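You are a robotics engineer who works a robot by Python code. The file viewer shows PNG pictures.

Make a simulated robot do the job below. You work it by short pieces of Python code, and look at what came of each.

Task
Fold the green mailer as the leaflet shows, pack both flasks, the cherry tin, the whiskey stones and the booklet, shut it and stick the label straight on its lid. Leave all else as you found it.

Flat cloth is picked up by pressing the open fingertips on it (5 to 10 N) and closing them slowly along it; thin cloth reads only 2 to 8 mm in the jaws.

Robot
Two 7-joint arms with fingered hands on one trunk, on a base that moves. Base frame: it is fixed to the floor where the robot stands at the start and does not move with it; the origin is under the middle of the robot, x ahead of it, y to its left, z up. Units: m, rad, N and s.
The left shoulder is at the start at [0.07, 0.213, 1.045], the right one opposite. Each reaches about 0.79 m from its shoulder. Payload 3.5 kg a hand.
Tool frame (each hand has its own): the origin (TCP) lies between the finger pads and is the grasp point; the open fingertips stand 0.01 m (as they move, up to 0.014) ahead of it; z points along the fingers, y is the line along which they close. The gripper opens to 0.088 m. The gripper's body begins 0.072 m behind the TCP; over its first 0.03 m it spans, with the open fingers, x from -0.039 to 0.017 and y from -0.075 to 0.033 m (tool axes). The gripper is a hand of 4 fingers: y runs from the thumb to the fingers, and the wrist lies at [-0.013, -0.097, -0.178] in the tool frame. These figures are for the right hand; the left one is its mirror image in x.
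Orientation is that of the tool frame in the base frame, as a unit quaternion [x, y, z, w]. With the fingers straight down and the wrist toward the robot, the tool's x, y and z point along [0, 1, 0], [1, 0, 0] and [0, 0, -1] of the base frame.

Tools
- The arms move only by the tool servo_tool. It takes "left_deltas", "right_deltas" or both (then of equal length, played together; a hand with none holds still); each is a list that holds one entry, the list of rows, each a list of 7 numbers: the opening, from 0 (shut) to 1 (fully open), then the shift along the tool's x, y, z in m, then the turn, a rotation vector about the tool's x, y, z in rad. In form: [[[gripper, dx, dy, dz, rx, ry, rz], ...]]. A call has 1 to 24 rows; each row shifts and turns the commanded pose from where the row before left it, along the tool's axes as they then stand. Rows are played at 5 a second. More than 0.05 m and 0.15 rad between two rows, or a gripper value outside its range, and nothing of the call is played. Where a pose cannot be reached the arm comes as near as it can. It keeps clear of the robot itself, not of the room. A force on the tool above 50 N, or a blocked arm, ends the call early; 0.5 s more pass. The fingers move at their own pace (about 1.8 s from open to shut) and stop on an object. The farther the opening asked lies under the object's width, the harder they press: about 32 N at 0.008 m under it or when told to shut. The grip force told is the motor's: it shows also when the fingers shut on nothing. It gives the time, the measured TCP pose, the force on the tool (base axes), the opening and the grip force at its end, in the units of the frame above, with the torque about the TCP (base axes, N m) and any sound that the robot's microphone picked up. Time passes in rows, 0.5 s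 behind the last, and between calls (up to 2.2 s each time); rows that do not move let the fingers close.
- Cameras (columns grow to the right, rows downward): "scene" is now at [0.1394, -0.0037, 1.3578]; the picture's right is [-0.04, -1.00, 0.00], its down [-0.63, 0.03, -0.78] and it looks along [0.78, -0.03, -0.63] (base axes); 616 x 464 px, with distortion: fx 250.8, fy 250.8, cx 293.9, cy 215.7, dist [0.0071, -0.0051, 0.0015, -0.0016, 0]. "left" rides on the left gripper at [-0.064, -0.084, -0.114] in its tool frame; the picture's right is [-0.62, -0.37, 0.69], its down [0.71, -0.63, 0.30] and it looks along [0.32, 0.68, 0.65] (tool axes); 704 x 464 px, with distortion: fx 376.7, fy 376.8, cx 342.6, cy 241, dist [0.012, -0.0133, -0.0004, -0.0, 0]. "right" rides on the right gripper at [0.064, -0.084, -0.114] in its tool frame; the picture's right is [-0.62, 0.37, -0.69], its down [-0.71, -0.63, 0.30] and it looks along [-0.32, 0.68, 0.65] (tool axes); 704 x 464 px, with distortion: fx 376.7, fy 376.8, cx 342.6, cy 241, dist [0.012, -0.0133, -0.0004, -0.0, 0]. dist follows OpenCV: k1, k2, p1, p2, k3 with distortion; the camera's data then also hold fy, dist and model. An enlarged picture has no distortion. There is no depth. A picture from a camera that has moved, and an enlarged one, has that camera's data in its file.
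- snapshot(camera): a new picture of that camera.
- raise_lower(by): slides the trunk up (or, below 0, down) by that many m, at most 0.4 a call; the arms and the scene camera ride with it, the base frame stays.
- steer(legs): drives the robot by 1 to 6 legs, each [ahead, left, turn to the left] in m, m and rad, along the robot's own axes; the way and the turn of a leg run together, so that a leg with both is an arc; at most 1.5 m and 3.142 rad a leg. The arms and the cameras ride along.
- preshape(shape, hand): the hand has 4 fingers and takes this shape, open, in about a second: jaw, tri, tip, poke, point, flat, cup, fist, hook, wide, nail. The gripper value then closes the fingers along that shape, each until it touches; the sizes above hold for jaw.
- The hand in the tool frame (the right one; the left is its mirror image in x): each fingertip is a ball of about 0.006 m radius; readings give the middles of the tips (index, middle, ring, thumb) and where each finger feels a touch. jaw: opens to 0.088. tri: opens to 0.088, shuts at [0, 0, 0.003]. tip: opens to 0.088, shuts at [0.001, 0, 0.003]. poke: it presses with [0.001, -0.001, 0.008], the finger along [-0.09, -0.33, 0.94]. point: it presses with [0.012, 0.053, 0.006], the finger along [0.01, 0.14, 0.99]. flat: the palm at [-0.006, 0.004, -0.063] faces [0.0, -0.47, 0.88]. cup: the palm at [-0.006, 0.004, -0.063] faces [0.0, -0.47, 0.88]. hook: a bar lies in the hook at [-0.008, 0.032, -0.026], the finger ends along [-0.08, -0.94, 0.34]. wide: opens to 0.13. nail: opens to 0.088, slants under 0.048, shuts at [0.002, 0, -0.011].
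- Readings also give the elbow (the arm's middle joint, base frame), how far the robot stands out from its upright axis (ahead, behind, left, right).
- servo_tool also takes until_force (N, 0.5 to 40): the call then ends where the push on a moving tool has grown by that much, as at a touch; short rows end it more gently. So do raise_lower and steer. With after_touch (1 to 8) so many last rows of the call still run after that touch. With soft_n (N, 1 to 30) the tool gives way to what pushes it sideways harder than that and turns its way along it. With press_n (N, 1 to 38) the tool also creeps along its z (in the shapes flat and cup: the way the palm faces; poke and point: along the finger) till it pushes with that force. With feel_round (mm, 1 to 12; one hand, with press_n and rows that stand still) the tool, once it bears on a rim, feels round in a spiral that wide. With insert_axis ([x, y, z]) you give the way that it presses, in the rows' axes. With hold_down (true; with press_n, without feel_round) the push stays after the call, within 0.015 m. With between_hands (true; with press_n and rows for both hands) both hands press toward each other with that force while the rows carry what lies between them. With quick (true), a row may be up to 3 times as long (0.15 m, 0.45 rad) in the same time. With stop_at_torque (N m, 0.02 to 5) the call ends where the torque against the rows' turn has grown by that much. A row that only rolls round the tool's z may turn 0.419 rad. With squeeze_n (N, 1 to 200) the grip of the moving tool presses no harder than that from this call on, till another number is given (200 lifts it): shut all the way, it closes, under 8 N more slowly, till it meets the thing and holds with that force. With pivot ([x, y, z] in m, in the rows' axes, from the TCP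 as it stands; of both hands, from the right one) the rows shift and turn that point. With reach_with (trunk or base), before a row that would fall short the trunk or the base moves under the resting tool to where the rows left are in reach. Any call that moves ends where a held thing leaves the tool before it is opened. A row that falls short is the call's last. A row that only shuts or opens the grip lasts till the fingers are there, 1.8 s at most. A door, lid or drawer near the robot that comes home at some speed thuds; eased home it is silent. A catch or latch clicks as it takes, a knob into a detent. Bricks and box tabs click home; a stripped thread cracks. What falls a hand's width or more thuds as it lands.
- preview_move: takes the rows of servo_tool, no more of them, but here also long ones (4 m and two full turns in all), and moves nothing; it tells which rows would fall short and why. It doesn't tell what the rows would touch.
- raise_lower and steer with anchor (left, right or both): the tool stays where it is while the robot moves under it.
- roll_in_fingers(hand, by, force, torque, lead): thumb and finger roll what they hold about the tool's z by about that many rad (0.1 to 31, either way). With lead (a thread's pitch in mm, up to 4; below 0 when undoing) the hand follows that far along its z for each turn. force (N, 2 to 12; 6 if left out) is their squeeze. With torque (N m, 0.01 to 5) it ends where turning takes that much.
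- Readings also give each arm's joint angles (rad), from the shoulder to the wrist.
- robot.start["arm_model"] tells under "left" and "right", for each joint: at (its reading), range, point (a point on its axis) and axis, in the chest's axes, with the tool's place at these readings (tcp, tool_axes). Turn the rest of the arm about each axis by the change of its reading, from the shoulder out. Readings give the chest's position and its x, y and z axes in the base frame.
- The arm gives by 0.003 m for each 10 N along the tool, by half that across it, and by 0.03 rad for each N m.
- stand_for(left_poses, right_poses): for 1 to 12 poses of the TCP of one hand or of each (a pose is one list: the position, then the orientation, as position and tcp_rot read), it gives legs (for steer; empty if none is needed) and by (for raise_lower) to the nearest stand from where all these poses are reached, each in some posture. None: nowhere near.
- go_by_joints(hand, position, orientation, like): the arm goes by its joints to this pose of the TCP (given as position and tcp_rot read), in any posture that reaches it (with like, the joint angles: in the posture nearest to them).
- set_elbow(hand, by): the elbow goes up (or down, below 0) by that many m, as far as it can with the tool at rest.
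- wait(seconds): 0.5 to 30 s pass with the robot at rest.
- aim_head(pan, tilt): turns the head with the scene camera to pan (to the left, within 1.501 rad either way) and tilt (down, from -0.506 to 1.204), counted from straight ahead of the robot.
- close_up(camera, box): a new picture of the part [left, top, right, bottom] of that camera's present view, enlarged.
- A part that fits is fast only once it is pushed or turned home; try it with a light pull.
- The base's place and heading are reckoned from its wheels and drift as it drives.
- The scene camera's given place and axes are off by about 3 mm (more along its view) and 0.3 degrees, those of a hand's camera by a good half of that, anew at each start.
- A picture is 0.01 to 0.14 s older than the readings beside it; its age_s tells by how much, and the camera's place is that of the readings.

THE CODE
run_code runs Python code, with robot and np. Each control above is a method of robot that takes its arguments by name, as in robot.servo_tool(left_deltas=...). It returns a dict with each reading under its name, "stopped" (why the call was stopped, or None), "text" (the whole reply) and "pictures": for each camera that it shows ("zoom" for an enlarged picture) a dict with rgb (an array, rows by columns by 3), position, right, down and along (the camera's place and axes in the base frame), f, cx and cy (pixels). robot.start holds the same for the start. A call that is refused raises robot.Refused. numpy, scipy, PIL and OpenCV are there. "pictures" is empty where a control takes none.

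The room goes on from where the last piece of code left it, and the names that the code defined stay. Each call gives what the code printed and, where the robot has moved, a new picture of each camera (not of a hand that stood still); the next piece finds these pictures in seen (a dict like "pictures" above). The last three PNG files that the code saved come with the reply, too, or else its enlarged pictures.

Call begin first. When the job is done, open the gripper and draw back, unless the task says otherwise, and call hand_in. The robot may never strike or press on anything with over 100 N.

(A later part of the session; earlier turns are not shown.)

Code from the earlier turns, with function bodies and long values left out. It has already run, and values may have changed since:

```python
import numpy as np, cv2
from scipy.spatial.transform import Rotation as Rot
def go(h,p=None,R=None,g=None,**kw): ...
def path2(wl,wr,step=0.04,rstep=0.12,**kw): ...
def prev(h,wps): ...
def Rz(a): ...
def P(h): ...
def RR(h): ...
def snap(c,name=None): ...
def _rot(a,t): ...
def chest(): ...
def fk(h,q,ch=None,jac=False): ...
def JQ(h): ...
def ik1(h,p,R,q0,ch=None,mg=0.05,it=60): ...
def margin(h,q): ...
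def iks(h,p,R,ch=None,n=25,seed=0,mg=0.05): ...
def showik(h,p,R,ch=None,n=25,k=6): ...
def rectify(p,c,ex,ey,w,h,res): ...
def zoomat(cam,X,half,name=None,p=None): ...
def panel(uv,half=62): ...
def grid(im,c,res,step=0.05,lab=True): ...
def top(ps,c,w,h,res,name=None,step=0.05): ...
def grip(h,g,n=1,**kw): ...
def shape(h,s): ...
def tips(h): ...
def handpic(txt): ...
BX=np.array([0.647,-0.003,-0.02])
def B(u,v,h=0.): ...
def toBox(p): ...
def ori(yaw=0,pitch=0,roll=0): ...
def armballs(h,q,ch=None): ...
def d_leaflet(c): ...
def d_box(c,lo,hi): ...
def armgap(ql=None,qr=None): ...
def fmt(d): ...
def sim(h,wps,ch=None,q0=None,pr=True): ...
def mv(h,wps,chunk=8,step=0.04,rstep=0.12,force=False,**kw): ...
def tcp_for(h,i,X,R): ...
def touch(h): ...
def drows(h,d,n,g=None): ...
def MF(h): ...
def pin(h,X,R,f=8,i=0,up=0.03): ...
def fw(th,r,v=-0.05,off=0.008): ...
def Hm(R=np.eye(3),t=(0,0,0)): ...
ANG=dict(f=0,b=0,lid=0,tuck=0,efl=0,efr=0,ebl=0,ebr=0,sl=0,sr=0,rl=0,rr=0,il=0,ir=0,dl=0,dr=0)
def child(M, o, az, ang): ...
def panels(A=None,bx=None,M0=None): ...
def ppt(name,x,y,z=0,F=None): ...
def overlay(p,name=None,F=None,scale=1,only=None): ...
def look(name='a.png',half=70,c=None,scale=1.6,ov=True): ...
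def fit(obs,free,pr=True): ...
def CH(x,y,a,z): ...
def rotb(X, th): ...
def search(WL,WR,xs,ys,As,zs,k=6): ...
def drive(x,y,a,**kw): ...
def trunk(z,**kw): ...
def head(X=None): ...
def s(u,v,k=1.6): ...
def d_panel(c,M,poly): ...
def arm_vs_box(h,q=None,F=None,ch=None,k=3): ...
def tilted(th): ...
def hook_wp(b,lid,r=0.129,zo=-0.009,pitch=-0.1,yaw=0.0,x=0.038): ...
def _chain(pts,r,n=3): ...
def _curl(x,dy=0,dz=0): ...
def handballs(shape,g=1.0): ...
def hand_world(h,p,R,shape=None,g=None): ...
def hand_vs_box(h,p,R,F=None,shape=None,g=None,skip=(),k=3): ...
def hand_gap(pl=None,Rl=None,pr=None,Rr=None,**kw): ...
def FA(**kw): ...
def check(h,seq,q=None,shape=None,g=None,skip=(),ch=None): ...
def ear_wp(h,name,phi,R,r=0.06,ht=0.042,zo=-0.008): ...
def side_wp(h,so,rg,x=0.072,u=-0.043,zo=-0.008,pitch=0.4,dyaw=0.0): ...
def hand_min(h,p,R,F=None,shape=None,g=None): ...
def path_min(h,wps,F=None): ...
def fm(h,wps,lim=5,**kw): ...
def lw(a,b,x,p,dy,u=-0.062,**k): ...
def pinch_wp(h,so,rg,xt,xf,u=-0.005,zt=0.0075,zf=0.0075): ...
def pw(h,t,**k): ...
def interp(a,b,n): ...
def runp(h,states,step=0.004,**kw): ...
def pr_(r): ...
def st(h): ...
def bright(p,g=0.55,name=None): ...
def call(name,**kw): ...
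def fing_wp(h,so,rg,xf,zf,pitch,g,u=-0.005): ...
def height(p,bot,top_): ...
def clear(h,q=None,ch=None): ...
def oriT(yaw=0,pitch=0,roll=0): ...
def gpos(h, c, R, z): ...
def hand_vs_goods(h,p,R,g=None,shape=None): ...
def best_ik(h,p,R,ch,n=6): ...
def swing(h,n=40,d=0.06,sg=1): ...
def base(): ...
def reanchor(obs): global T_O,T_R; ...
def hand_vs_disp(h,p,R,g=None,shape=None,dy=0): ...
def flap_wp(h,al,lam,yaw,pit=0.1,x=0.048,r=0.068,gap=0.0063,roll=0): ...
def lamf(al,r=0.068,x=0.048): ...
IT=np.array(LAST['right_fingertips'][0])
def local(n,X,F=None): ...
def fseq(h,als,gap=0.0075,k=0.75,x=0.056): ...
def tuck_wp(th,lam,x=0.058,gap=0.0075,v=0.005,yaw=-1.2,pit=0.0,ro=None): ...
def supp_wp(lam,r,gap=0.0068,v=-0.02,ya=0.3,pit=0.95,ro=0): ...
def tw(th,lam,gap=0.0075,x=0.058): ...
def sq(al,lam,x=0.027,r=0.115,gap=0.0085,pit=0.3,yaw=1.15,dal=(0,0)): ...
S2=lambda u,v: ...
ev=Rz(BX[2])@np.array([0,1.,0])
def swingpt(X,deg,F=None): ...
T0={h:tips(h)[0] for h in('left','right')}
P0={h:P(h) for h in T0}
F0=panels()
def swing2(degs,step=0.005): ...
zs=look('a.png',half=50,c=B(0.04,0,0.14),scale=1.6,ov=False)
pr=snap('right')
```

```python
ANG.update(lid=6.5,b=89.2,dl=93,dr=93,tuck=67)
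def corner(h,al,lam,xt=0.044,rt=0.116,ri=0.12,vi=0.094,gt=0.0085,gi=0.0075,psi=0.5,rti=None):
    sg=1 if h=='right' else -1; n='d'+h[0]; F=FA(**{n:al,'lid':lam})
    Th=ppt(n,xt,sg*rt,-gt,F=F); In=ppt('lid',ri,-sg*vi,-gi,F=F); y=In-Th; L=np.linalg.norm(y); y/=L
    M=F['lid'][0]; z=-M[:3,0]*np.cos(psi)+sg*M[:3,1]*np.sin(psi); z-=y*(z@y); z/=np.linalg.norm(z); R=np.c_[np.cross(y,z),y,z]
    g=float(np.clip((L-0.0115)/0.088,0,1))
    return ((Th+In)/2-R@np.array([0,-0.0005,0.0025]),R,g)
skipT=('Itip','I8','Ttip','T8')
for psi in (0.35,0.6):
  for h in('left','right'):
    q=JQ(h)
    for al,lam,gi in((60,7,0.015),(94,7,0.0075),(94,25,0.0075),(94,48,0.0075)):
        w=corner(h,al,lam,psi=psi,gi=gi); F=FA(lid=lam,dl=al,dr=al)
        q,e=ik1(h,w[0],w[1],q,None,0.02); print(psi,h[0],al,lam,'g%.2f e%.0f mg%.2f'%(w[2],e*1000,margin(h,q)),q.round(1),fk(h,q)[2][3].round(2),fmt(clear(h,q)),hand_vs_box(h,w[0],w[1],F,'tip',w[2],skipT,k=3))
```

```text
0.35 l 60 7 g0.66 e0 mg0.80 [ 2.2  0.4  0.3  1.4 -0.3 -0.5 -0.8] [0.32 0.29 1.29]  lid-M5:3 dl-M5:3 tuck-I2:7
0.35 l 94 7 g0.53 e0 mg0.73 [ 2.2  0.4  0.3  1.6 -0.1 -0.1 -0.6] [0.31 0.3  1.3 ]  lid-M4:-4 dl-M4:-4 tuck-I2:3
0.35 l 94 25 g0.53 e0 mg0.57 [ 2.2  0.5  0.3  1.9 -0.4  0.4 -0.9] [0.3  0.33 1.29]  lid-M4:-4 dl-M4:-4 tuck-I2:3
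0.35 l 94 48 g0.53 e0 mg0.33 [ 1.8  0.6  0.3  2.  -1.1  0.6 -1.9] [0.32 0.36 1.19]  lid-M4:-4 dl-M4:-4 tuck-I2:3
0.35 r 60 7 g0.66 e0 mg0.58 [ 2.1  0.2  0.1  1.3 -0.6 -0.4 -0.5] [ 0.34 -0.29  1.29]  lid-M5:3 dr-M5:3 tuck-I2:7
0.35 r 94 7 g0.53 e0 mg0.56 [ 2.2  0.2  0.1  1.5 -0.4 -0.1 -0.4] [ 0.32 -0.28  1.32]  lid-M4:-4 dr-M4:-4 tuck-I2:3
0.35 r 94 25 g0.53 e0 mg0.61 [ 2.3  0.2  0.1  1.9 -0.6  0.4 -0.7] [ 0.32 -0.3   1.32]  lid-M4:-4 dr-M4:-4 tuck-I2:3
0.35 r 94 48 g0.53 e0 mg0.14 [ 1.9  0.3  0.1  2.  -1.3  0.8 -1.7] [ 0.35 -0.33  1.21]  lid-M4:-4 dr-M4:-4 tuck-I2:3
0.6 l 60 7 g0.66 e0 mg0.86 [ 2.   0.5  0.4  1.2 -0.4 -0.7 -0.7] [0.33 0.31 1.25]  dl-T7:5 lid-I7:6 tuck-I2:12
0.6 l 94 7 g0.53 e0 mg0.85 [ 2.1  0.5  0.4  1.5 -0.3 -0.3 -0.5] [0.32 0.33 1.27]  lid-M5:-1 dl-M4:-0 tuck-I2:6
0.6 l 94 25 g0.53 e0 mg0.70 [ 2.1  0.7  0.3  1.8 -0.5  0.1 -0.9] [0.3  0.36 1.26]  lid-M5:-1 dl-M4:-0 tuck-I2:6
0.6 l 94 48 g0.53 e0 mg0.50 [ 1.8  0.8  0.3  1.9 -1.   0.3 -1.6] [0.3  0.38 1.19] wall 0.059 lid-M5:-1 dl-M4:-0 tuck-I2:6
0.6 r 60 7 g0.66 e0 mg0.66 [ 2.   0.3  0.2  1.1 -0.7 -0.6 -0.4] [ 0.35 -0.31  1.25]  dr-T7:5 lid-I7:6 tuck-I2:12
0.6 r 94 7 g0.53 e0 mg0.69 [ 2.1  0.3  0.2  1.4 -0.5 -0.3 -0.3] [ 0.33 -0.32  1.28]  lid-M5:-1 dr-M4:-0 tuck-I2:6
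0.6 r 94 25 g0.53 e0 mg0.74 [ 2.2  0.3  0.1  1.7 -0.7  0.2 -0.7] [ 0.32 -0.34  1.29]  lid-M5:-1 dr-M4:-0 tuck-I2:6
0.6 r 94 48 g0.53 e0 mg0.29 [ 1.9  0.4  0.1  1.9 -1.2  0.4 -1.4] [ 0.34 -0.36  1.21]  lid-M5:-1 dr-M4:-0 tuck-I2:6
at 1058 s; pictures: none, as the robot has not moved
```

```python
def corner(h,al,lam,xt=0.044,rt=0.118,ri=0.128,vi=0.092,gt=0.0085,gi=0.0075,psi=0.5):
    sg=1 if h=='right' else -1; n='d'+h[0]; F=FA(**{n:al,'lid':lam})
    Th=ppt(n,xt,sg*rt,-gt,F=F); In=ppt('lid',ri,-sg*vi,-gi,F=F); d=In-Th; L=np.linalg.norm(d); y=d/L
    M=F['lid'][0]; z=-M[:3,0]*np.cos(psi)+sg*M[:3,1]*np.sin(psi); z-=y*(z@y); z/=np.linalg.norm(z); R=np.c_[np.cross(y,z),y,z]
    dt=np.array([0.005*sg,np.sqrt(L*L-0.005**2),0.0012]); R=R@Rot.align_vectors([[0,1,0]],[dt/np.linalg.norm(dt)])[0].as_matrix()
    g=float(np.clip((dt[1]-0.0115)/0.088,0,1))
    return ((Th+In)/2-R@np.array([0.0025*sg,0,0.0033]),R,g)
for psi in (0.4,0.6):
  for h in('left','right'):
    q=JQ(h)
    for al,lam,gi in((60,7,0.015),(94,7,0.0075),(94,25,0.0075),(94,46,0.0075)):
        w=corner(h,al,lam,psi=psi,gi=gi); F=FA(lid=lam,dl=al,dr=al)
        q,e=ik1(h,w[0],w[1],q,None,0.02); print(psi,h[0],al,lam,'g%.2f e%.0f mg%.2f'%(w[2],e*1000,margin(h,q)),q.round(1),fk(h,q)[2][3].round(2),fmt(clear(h,q)),hand_vs_box(h,w[0],w[1],F,'jaw',w[2],skipT,k=3))
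```

```text
0.4 l 60 7 g0.68 e0 mg0.81 [ 2.2  0.5  0.3  1.4 -0.3 -0.4 -0.8] [0.32 0.31 1.28]  dl-T7:4 lid-I3:8 tuck-I3:8
0.4 l 94 7 g0.54 e0 mg0.74 [ 2.2  0.5  0.4  1.7 -0.2 -0.  -0.6] [0.3  0.32 1.3 ]  lid-I7:0 tuck-I3:2 dl-T7:5
0.4 l 94 25 g0.54 e0 mg0.55 [ 2.2  0.6  0.3  2.  -0.5  0.4 -1. ] [0.3  0.35 1.27]  lid-I7:0 tuck-I3:2 dl-T7:5
0.4 l 94 46 g0.54 e0 mg0.28 [ 1.8  0.7  0.3  2.  -1.2  0.5 -1.9] [0.31 0.37 1.18] wall 0.071 lid-I7:0 tuck-I3:2 dl-T7:5
0.4 r 60 7 g0.68 e0 mg0.63 [ 2.1  0.2  0.1  1.3 -0.6 -0.3 -0.6] [ 0.33 -0.3   1.29]  dr-T7:4 lid-I3:8 tuck-I3:8
0.4 r 94 7 g0.54 e0 mg0.63 [ 2.2  0.2  0.2  1.6 -0.4  0.  -0.4] [ 0.32 -0.3   1.31]  lid-I7:0 tuck-I3:2 dr-T7:5
0.4 r 94 25 g0.54 e0 mg0.62 [ 2.2  0.3  0.1  1.9 -0.7  0.5 -0.8] [ 0.32 -0.32  1.3 ]  lid-I7:0 tuck-I3:2 dr-T7:5
0.4 r 94 46 g0.54 e0 mg0.09 [ 1.8  0.4  0.1  1.9 -1.4  0.7 -1.7] [ 0.35 -0.35  1.2 ]  lid-I7:0 tuck-I3:2 dr-T7:5
0.6 l 60 7 g0.68 e0 mg0.90 [ 2.1  0.5  0.4  1.3 -0.4 -0.6 -0.7] [0.33 0.32 1.26]  dl-T7:5 lid-I7:8 tuck-I3:12
0.6 l 94 7 g0.54 e0 mg0.83 [ 2.1  0.6  0.4  1.6 -0.3 -0.2 -0.6] [0.31 0.34 1.27]  lid-I7:1 tuck-I3:5 dl-T7:7
0.6 l 94 25 g0.54 e0 mg0.66 [ 2.1  0.7  0.3  1.9 -0.5  0.2 -1. ] [0.29 0.37 1.25] wall 0.070 lid-I7:1 tuck-I3:5 dl-T7:7
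0.6 l 94 46 g0.54 e0 mg0.43 [ 1.8  0.8  0.3  1.9 -1.   0.3 -1.6] [0.3  0.38 1.18] wall 0.055 lid-I7:1 tuck-I3:5 dl-T7:7
0.6 r 60 7 g0.68 e0 mg0.69 [ 2.   0.3  0.2  1.2 -0.7 -0.5 -0.5] [ 0.34 -0.32  1.26]  dr-T7:5 lid-I7:8 tuck-I3:12
0.6 r 94 7 g0.54 e0 mg0.72 [ 2.1  0.3  0.2  1.5 -0.5 -0.1 -0.3] [ 0.33 -0.33  1.29]  lid-I7:1 tuck-I3:5 dr-T7:7
0.6 r 94 25 g0.54 e0 mg0.71 [ 2.1  0.4  0.1  1.8 -0.8  0.2 -0.8] [ 0.32 -0.35  1.28]  lid-I7:1 tuck-I3:5 dr-T7:7
0.6 r 94 46 g0.54 e0 mg0.22 [ 1.8  0.5  0.1  1.8 -1.2  0.4 -1.5] [ 0.34 -0.37  1.2 ]  lid-I7:1 tuck-I3:5 dr-T7:7
at 1058 s; pictures: none, as the robot has not moved
```

```python
path2([(P('left')+ev*0.045+[0,0,0.01],None,None)],[(P('right')-ev*0.045+[0,0,0.01],None,None)],step=0.01)
ANG.update(dl=61,dr=63,lid=7,b=88.5)
path2([(P('left')+ev*0.005+[0,0,0.06],None,None)],[(P('right')-ev*0.005+[0,0,0.06],None,None)],step=0.02)
shape('left','jaw'); shape('right','jaw')
WA={h:corner(h,56,7,gi=0.016,gt=0.011,psi=0.6) for h in('left','right')}
for h,w in WA.items():
    pre=(w[0]-w[1][:,2]*0.06,w[1],w[2]); print(h,w[2],path_min(h,[pre,w]),prev(h,[pre,w])[:40]); sim(h,[pre,w])
zs=look('a.png',half=55,c=B(0.04,0,0.14),scale=1.6)
```

```text
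L p [0.566  0.2071 0.9548] z [ 0.12 -0.27 -0.96] y [ 0.4  -0.87  0.29] F [ 0.3  0.5 -0.1] w 0.0808 gf 0.1 el [0.29 0.37 1.27]
R p [ 0.5733 -0.2233  0.9512] z [ 0.12  0.28 -0.95] y [0.38 0.88 0.3 ] F [0.1 0.8 0.1] w 0.0806 gf 0.0 el [ 0.32 -0.37  1.27]
L p [0.5645 0.2121 1.0119] z [ 0.12 -0.27 -0.96] y [ 0.4  -0.87  0.29] F [-0.2 -0.6  0.6] w 0.0808 gf 0.1 el [0.26 0.37 1.3 ]
R p [ 0.5732 -0.2296  1.0105] z [ 0.12  0.28 -0.95] y [0.38 0.88 0.3 ] F [-0.7 -0.2 -0.5] w 0.0806 gf 0.0 el [ 0.3  -0.37  1.3 ]
left 0.6986535106205086 ((8.0, 'dl-Ttip:8'), (260.0, 'Itip/Itip:260')) every row is in reach
left fingertips at
left sim err 0.000 mg 0.69  q [ 2.04  0.49  0.43  1.21 -0.36 -0.66 -0.75] el [0.33 0.31 1.25]
right 0.6986535106205086 ((8.0, 'lid-Itip:8'), (258.0, 'Itip/Itip:258')) every row is in reach
right fingertips a
right sim err 0.000 mg 0.62  q [ 2.    0.28  0.22  1.07 -0.69 -0.6  -0.46] el [ 0.35 -0.31  1.25]
at 1062 s; pictures: scene, right, left, a.png
```

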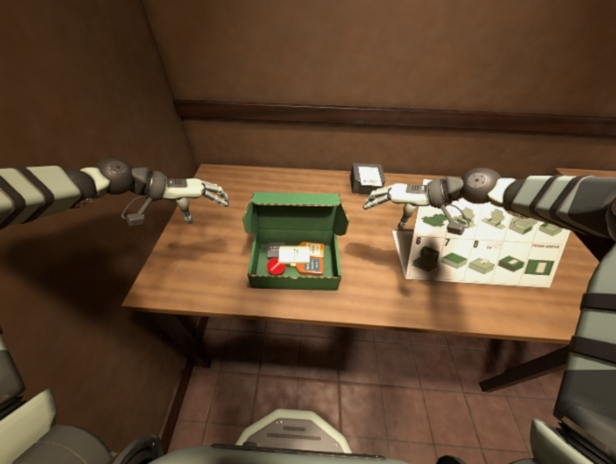

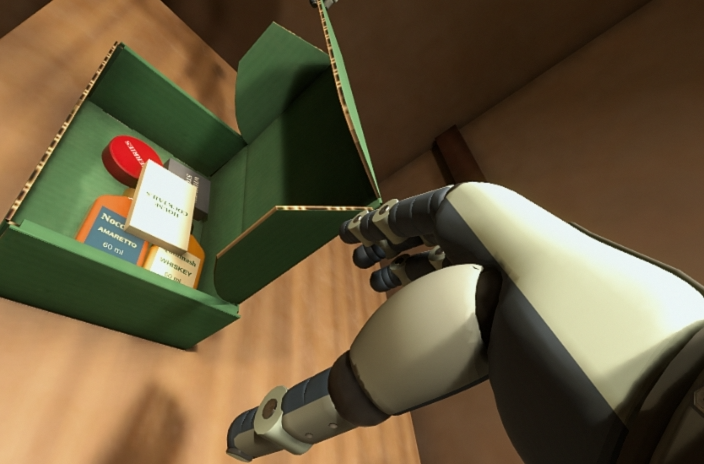

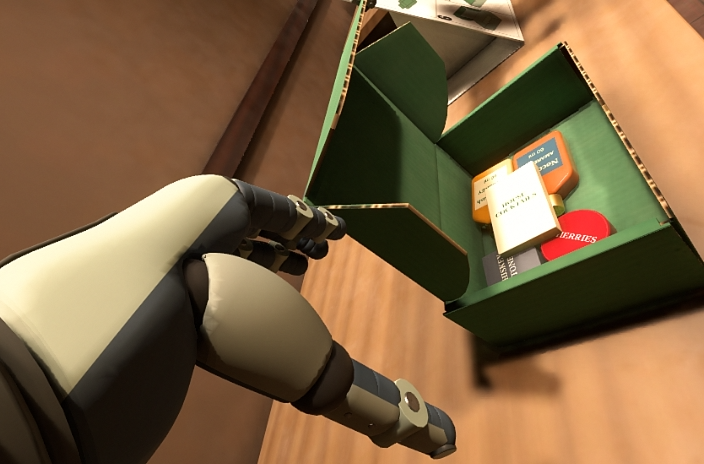

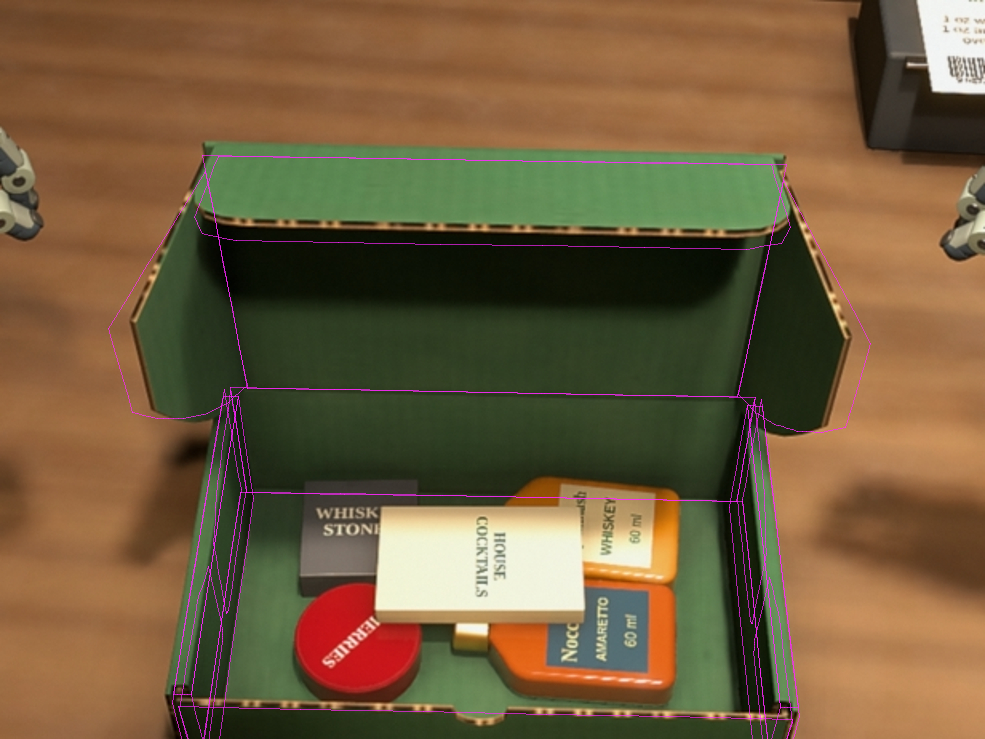

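```python
fit([(zs,s(133,322),'dl',(.069,-.126)),(zs,s(152,409),'dl',(.069,-.068)),(zs,s(848,336),'dr',(.069,.126)),(zs,s(828,425),'dr',(.069,.068)),(zs,s(205,146),'lid',(.159,.114)),(zs,s(784,160),'lid',(.159,-.114))],['lid','dl','dr'])
L0=ANG['lid']
WA={h:corner(h,64,L0,gi=0.016,gt=0.011,psi=0.6) for h in('left','right')}
for h,w in WA.items():
    pre=(w[0]-w[1][:,2]*0.05,w[1],w[2]); fm(h,[pre],squeeze_n=200); grip(h,w[2],n=2,quiet=True); fm(h,[w],step=0.015,lim=3)
for h in WA: print(local('d'+h[0],tips(h)[3]),local('lid',tips(h)[0]))
zs=look('a.png',half=55,c=B(0.04,0,0.14),scale=1.6)
```

```text
BX [ 0.5635 -0.0085  0.018 ] {'lid': np.float64(4.8), 'dl': np.float64(69.0), 'dr': np.float64(70.4)} res mm [1.2 1.6 0.9 0.8 0.5 2.5]
L p [0.6394 0.1331 1.0324] z [-0.13 -0.39 -0.91] y [ 0.75 -0.64  0.17] F [ 0.6 -0.6 -0.9] w 0.0598 gf 0.1 el [0.32 0.32 1.26]
   q [ 2.09  0.51  0.46  1.14 -0.32 -0.76 -0.62] 
   min lid-Itip:13 Itip/M6:281
L p [0.6273 0.1138 0.9838] z [-0.14 -0.39 -0.91] y [ 0.75 -0.64  0.16] F [-0.2 -0.2 -0.7] w 0.0598 gf 0.0 el [0.33 0.31 1.26]
   q [ 2.04  0.5   0.44  1.23 -0.34 -0.64 -0.66] 
   min dl-Ttip:7 Itip/Itip:269
R p [ 0.6388 -0.1467  1.0291] z [-0.15  0.39 -0.91] y [0.73 0.67 0.17] F [-0.1 -0.  -0.1] w 0.0626 gf 0.0 el [ 0.33 -0.33  1.26]
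   q [ 2.05  0.33  0.28  1.02 -0.65 -0.71 -0.34] 
   min lid-Itip:13 I8/Itip:192
R p [ 0.6363 -0.127   0.9846] z [-0.15  0.39 -0.91] y [0.72 0.67 0.17] F [0.3 0.7 0.1] w 0.0627 gf 0.0 el [ 0.35 -0.32  1.25]
   q [ 1.99  0.29  0.25  1.07 -0.65 -0.59 -0.39] 
   min lid-I8:8 Itip/Itip:176
[ 0.0461 -0.1201 -0.0151] [ 0.1298  0.094  -0.0146]
[ 0.0407  0.1182 -0.0171] [ 0.1279 -0.0917 -0.019 ]
at 1069 s; pictures: scene, right, left, a.png
```

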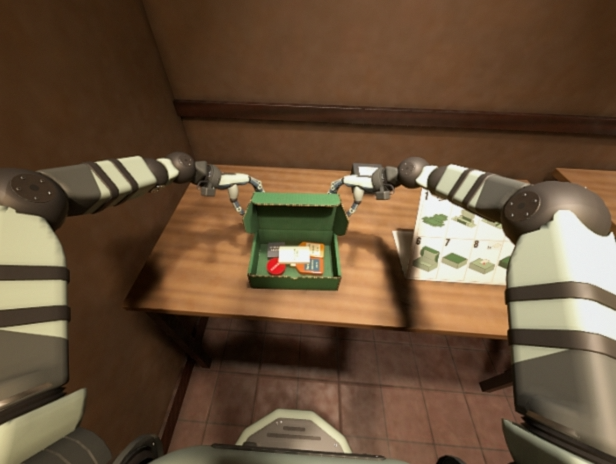

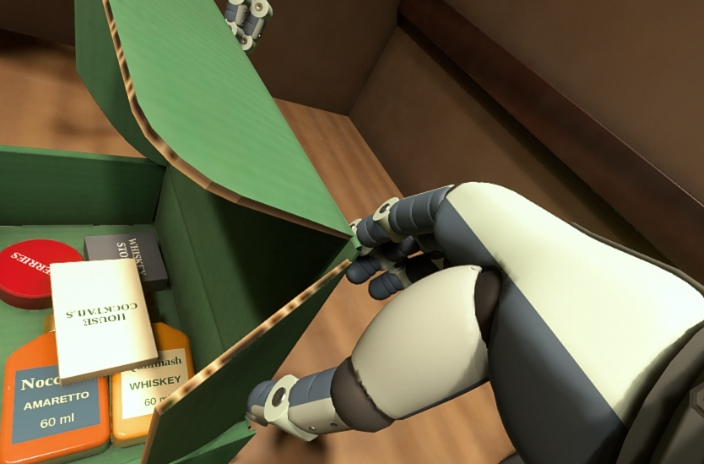

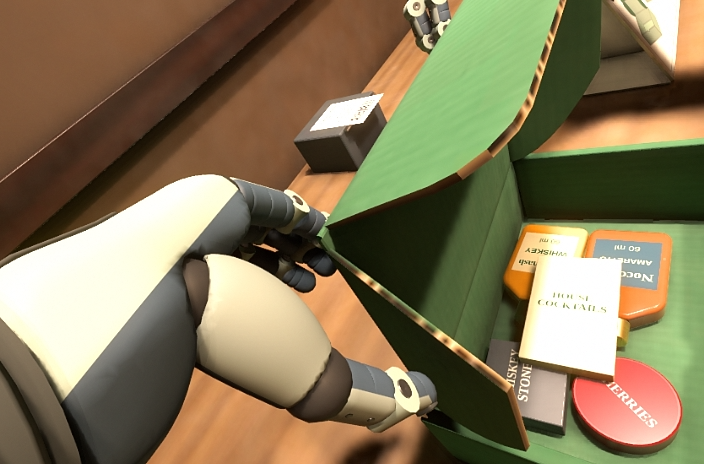

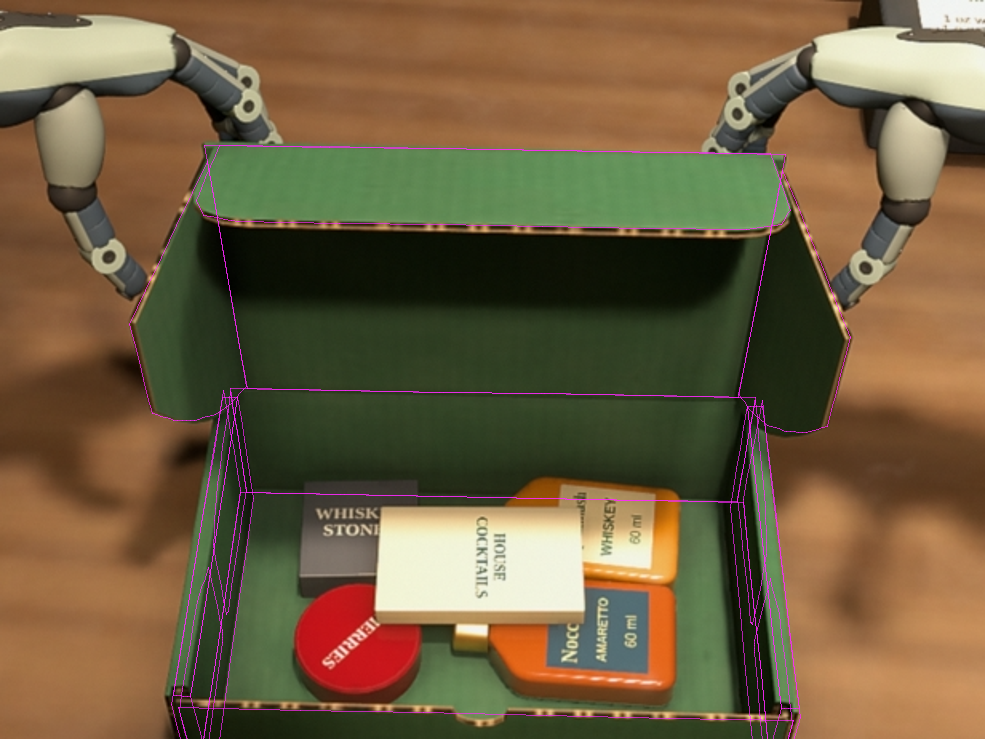

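```python
def cw(al,lam,**kw): return [corner(h,al,lam,psi=0.6,**kw) for h in('left','right')]
wl,wr=cw(93,L0+0.5,gi=0.008)
path2([wl],[wr],step=0.004,rstep=0.05); call('wait',seconds=0.6); print(MF('left'),MF('right'),touch('left'),touch('right'))
ANG.update(dl=93,dr=93)
for h in WA: print(local('d'+h[0],tips(h)[3]),local('lid',tips(h)[0]))
zs=look('a.png',half=50,c=B(0.04,0,0.14),scale=2,ov=False); overlay(zs,'a.png',scale=2,only=['lid','dl','dr','il','ir','tuck'])
```

```text
L p [0.6185 0.1013 0.9837] z [-0.02 -0.52 -0.85] y [ 0.9  -0.38  0.21] F [ 0.3  1.7 -0.3] w 0.0495 gf 0.0 el [0.31 0.34 1.27]
R p [ 0.624  -0.1165  0.9825] z [-0.05  0.51 -0.86] y [0.89 0.41 0.2 ] F [-0.2 -1.6  0.3] w 0.0536 gf 0.2 el [ 0.33 -0.32  1.28]
[0.4507 1.671  0.26  ] [-0.8195 -1.2553  0.18  ] [None, None, None, [-0.0035, -0.0283, 0.0051]] [None, None, None, [0.0047, -0.0294, 0.0043]]
[ 0.0456 -0.118  -0.007 ] [ 0.1301  0.0907 -0.0063]
[ 0.0448  0.118  -0.0089] [ 0.1284 -0.0919 -0.0075]
at 1072 s; pictures: scene, right, left, a.png
```

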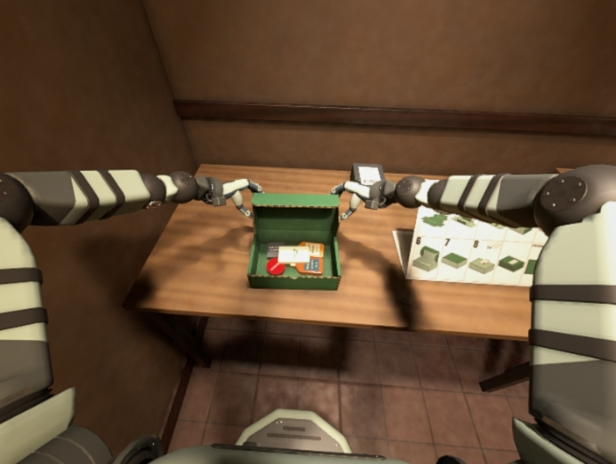

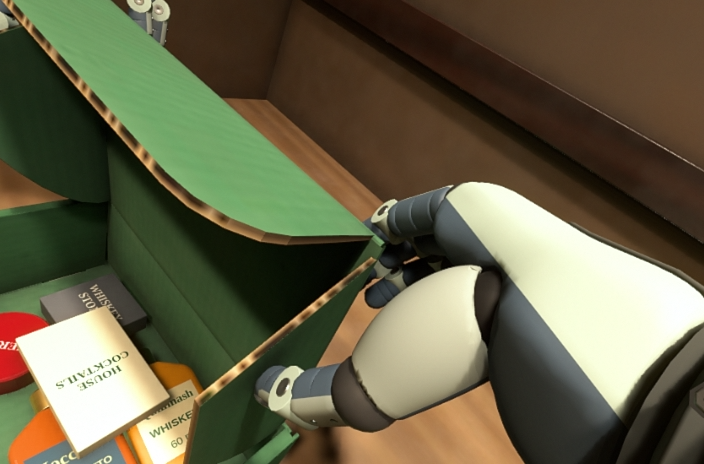

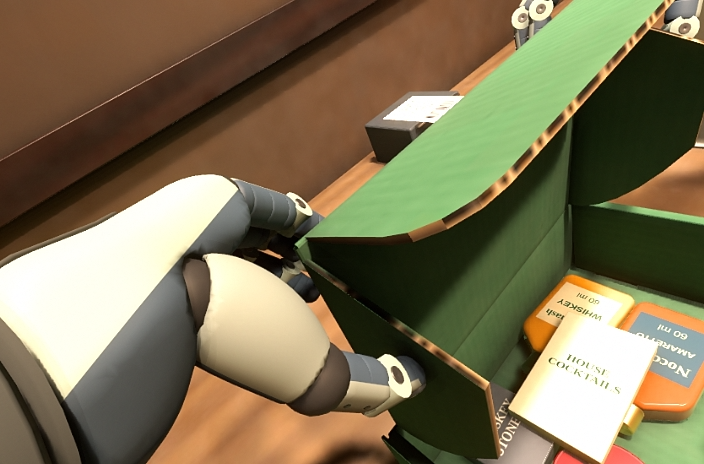

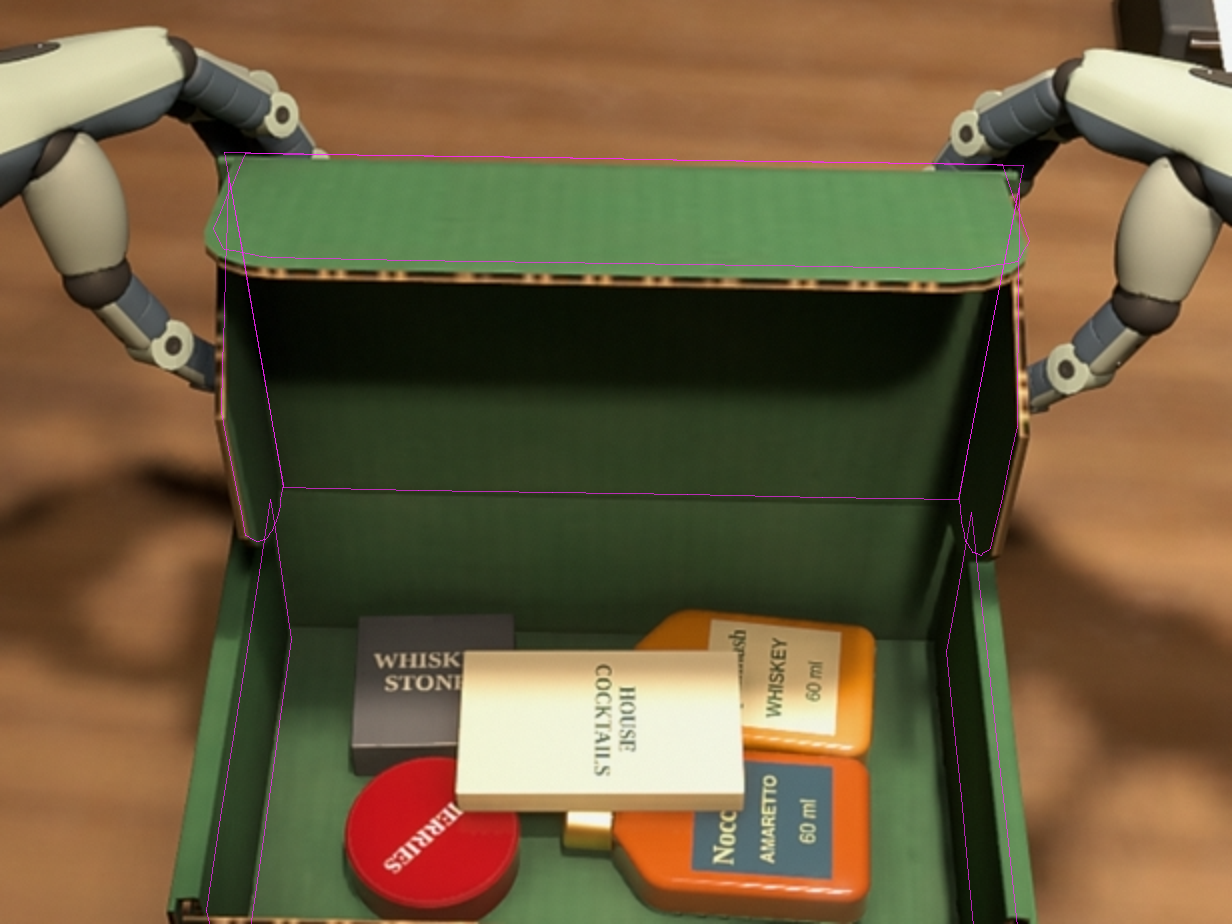

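```python
BX[1]+=0.0013
def cw(lam,al=(93.5,95.5),**kw): return [corner(h,a,lam,psi=0.6,**kw)[:2]+(None,) for h,a in zip(('left','right'),al)]
W=[cw(l,gi=0.008) for l in (6,10,15,20,25)]
path2([w[0] for w in W],[w[1] for w in W],step=0.005,rstep=0.05); call('wait',seconds=0.6); print(MF('left'),MF('right'),touch('left'),touch('right'))
ANG.update(lid=24,dl=94,dr=94)
zs=look('a.png',half=50,c=B(0.03,0,0.13),scale=2,ov=False); overlay(zs,'a.png',scale=2,only=['lid','dl','dr','il','ir','tuck','f'])
```

```text
L p [0.5793 0.1028 0.9642] z [ 0.27 -0.51 -0.82] y [ 0.79 -0.37  0.49] F [0.3 0.4 1. ] w 0.0489 gf 0.1 el [0.29 0.37 1.25]
R p [ 0.5824 -0.1162  0.9674] z [ 0.26  0.53 -0.81] y [0.78 0.38 0.5 ] F [ 1.6 -1.2  0.4] w 0.048 gf 0.1 el [ 0.31 -0.35  1.28]
[0.4391 0.761  0.46  ] [ 1.5084 -1.2175  0.89  ] [[-0.0071, 0.0258, 0.0039], None, None, [-0.0043, -0.0293, 0.0059]] [[0.0067, 0.0261, 0.004], None, None, [0.0044, -0.0301, 0.0054]]
at 1075 s; pictures: scene, right, left, a.png
```

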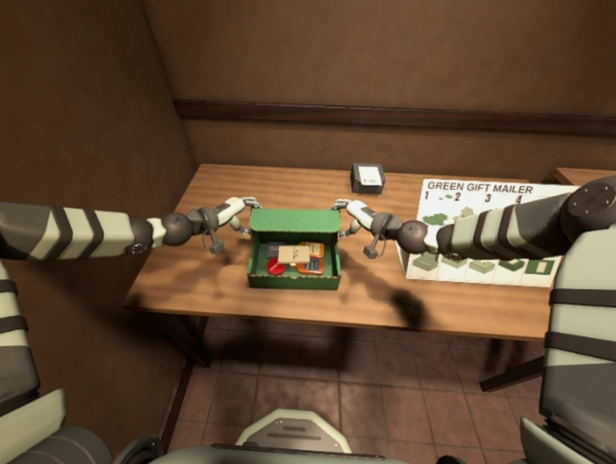

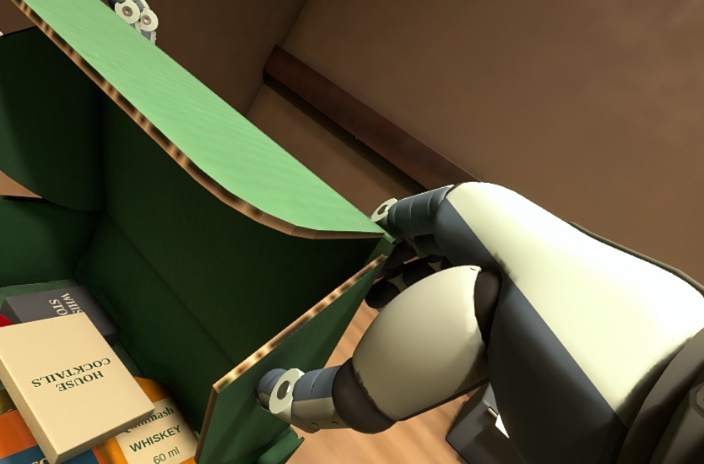

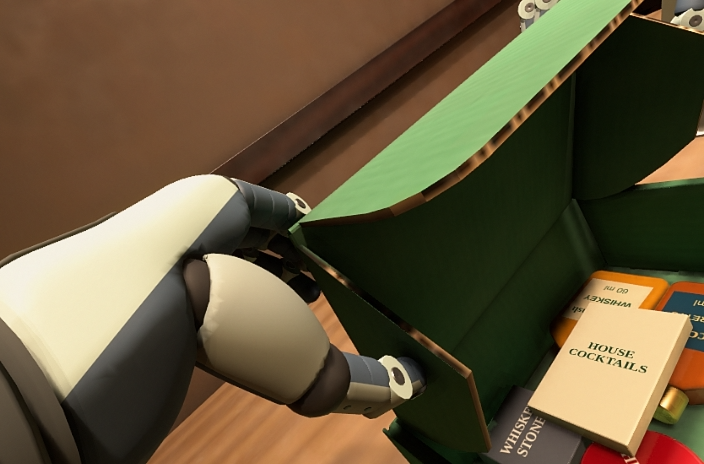

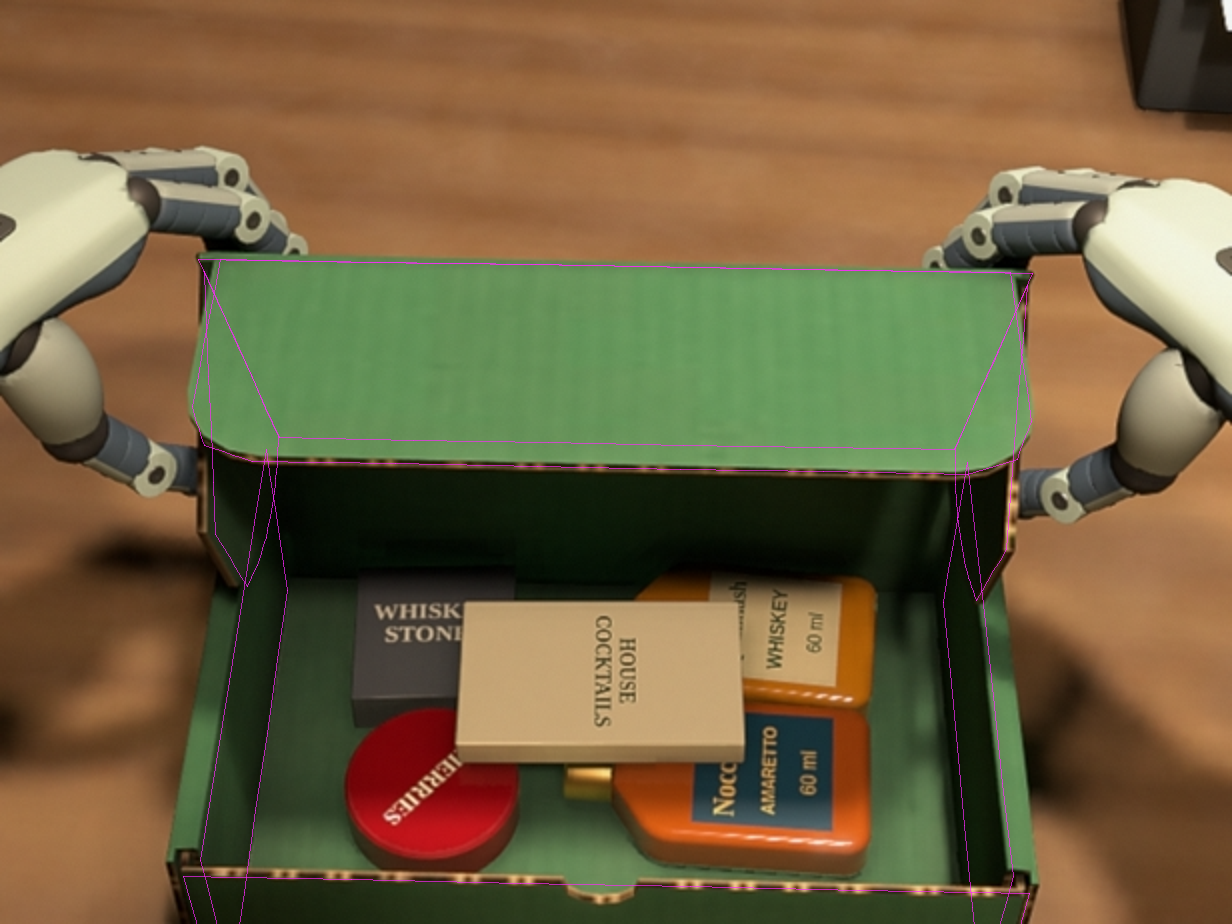

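```python
W=[cw(l,al=(96.5,96),gi=0.008) for l in (26,30,35,40,44,47)]
print(prev('left',[w[0] for w in W])[:40],prev('right',[w[1] for w in W])[:40])
path2([w[0] for w in W[:3]],[w[1] for w in W[:3]],step=0.005,rstep=0.05); call('wait',seconds=0.6); print(MF('left'),MF('right'),fmt(clear('left')))
if max(np.linalg.norm(MF('left')),np.linalg.norm(MF('right')))<4.5:
    path2([w[0] for w in W[3:]],[w[1] for w in W[3:]],step=0.005,rstep=0.05); call('wait',seconds=0.6); print(MF('left'),MF('right'),fmt(clear('left')))
    ANG.update(lid=46)
zs=look('a.png',half=50,c=B(0.0,0,0.1),scale=2,ov=False); overlay(zs,'a.png',scale=2,only=['lid','dl','dr','il','ir','tuck','f'])
```

```text
every row is in reach
left fingertips at every row is in reach
right fingertips a
L p [0.56   0.1007 0.9544] z [ 0.42 -0.53 -0.74] y [ 0.7  -0.34  0.63] F [-0.1  1.8  1. ] w 0.0507 gf 0.1 el [0.29 0.39 1.22]
R p [ 0.5654 -0.1151  0.9518] z [ 0.39  0.54 -0.75] y [0.69 0.37 0.63] F [ 0.4 -1.5  1.5] w 0.0369 gf 0.8 el [ 0.32 -0.36  1.25]
[-0.2553  1.4277  0.08  ] [ 0.8239 -1.0078  1.66  ] wall 0.051
L p [0.5432 0.0998 0.936 ] z [ 0.56 -0.53 -0.64] y [ 0.55 -0.35  0.76] F [-0.2  1.2  0.2] w 0.0497 gf 0.0 el [0.29 0.39 1.17]
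R p [ 0.5478 -0.1153  0.9357] z [ 0.54  0.54 -0.65] y [0.54 0.37 0.76] F [ 1.3 -0.9  0.2] w 0.0373 gf 0.3 el [ 0.33 -0.37  1.19]
[-0.3632  1.712   0.69  ] [ 0.8985 -1.1765  1.52  ] wall 0.049
at 1081 s; pictures: scene, right, left, a.png
```

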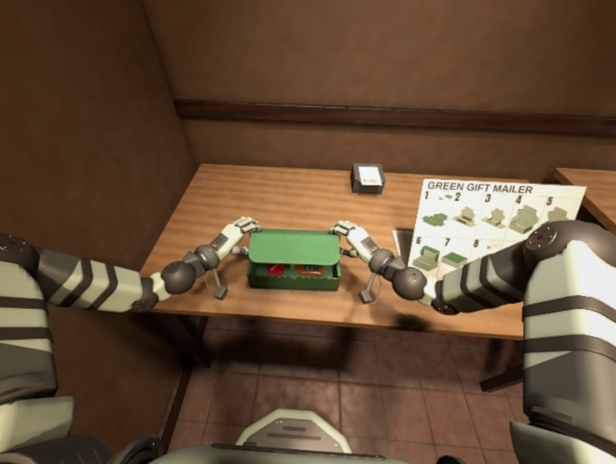

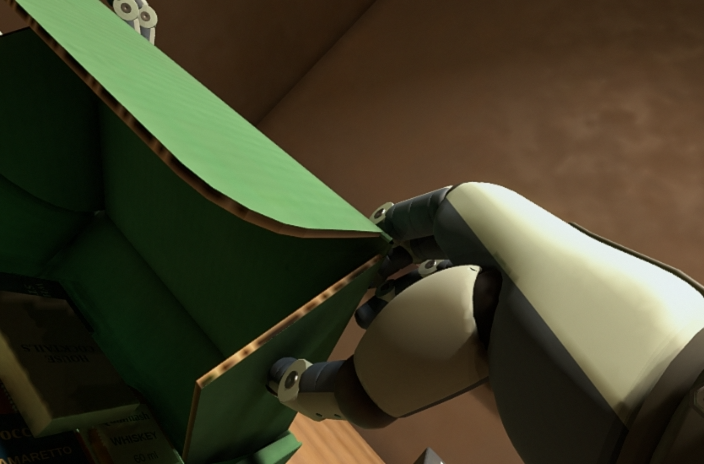

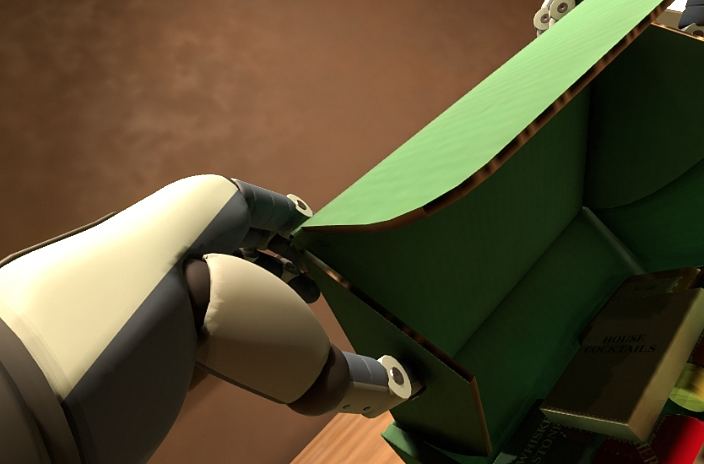

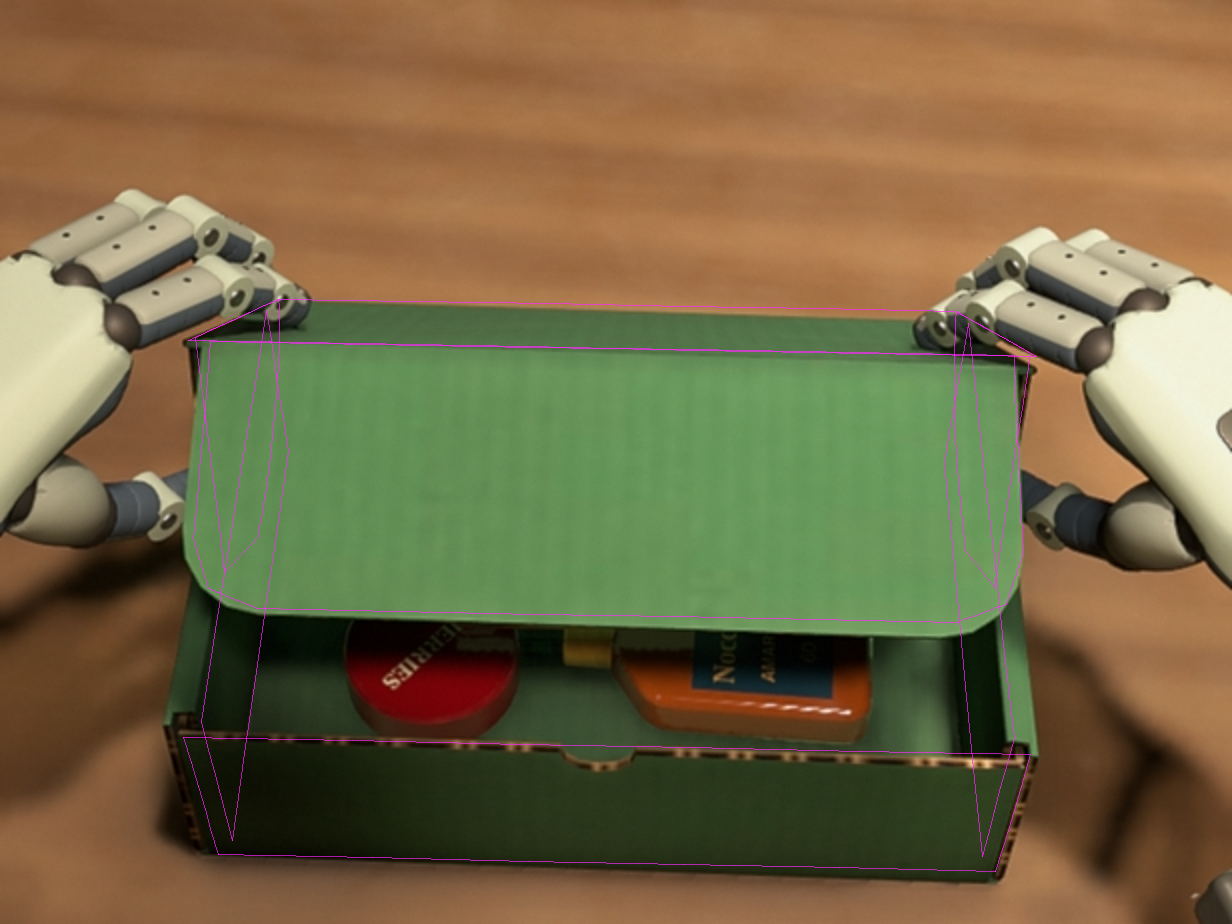

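```python
BX[:]=[0.5625,-0.0068,0.002]; ANG.update(lid=47,dl=91,dr=93)
ev=Rz(BX[2])@np.array([0,1.,0])
grip('left',0.66,n=2,quiet=True)
go('left',P('left')-RR('left')[:,2]*0.06+[0,0,0.01],step=0.012); call('wait',seconds=0.6); print(MF('right'))
w=[((0.53,0.17,1.03),ori(-0.8,0.25,0),None)]
sim('left',w); fm('left',w,chunk=3)
shape('left','point')
def lid_wp(lam,r=0.13,v=0.035,gap=0.0075,yaw=-0.9,pit=0.0,ro=0.0,h='left'):
    F=FA(lid=lam); X=ppt('lid',r,v,-gap,F=F); R=ori(yaw,pit,ro); return (X-R@(IT*[1 if h=='right' else -1,1,1]),R,None),F
for ro,pit in((0,0),(-0.15,-0.1),(-0.25,-0.2)):
    w,F=lid_wp(47,ro=ro,pit=pit); q,e=ik1('left',w[0],w[1],JQ('left'),None,0.02); print(ro,pit,'e%.0f mg%.2f'%(e*1000,margin('left',q)),hand_vs_box('left',w[0],w[1],F,'point',1,('Itip','I8'),k=3),hand_gap(pl=w[0],Rl=w[1]))
pl=snap('left'); overlay(pl,'a.png',scale=1.6)
```

```text
L p [0.509  0.1318 0.9838] z [ 0.56 -0.52 -0.64] y [ 0.55 -0.34  0.76] F [ 0.  -0.7  0.1] w 0.0573 gf 0.0 el [0.24 0.43 1.21]
[ 0.6179 -0.6921  1.17  ]
left sim err 0.000 mg 0.31 wall 0.016 q [ 2.65  0.62  0.06  1.97 -0.24 -0.21 -1.08] el [0.22 0.36 1.35]
L p [0.5299 0.1717 1.031 ] z [ 0.17 -0.18 -0.97] y [ 0.68 -0.69  0.25] F [-0.6  0.4  0.4] w 0.0573 gf 0.1 el [0.22 0.36 1.36]
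   q [ 2.65  0.63  0.06  1.97 -0.23 -0.21 -1.09] 
   min lid-Itip:34 Itip/I8:214
0 0 e0 mg0.61 tuck-T8:1 lid-T8:1 dl-R6:21 I8/Itip:114
-0.15 -0.1 e0 mg0.66 tuck-T8:6 lid-T7:6 dl-R6:23 I8/Itip:115
-0.25 -0.2 e0 mg0.66 lid-I7:8 tuck-T8:11 dl-M6:27 I8/Itip:114
at 1088 s; pictures: scene, left, a.png
```

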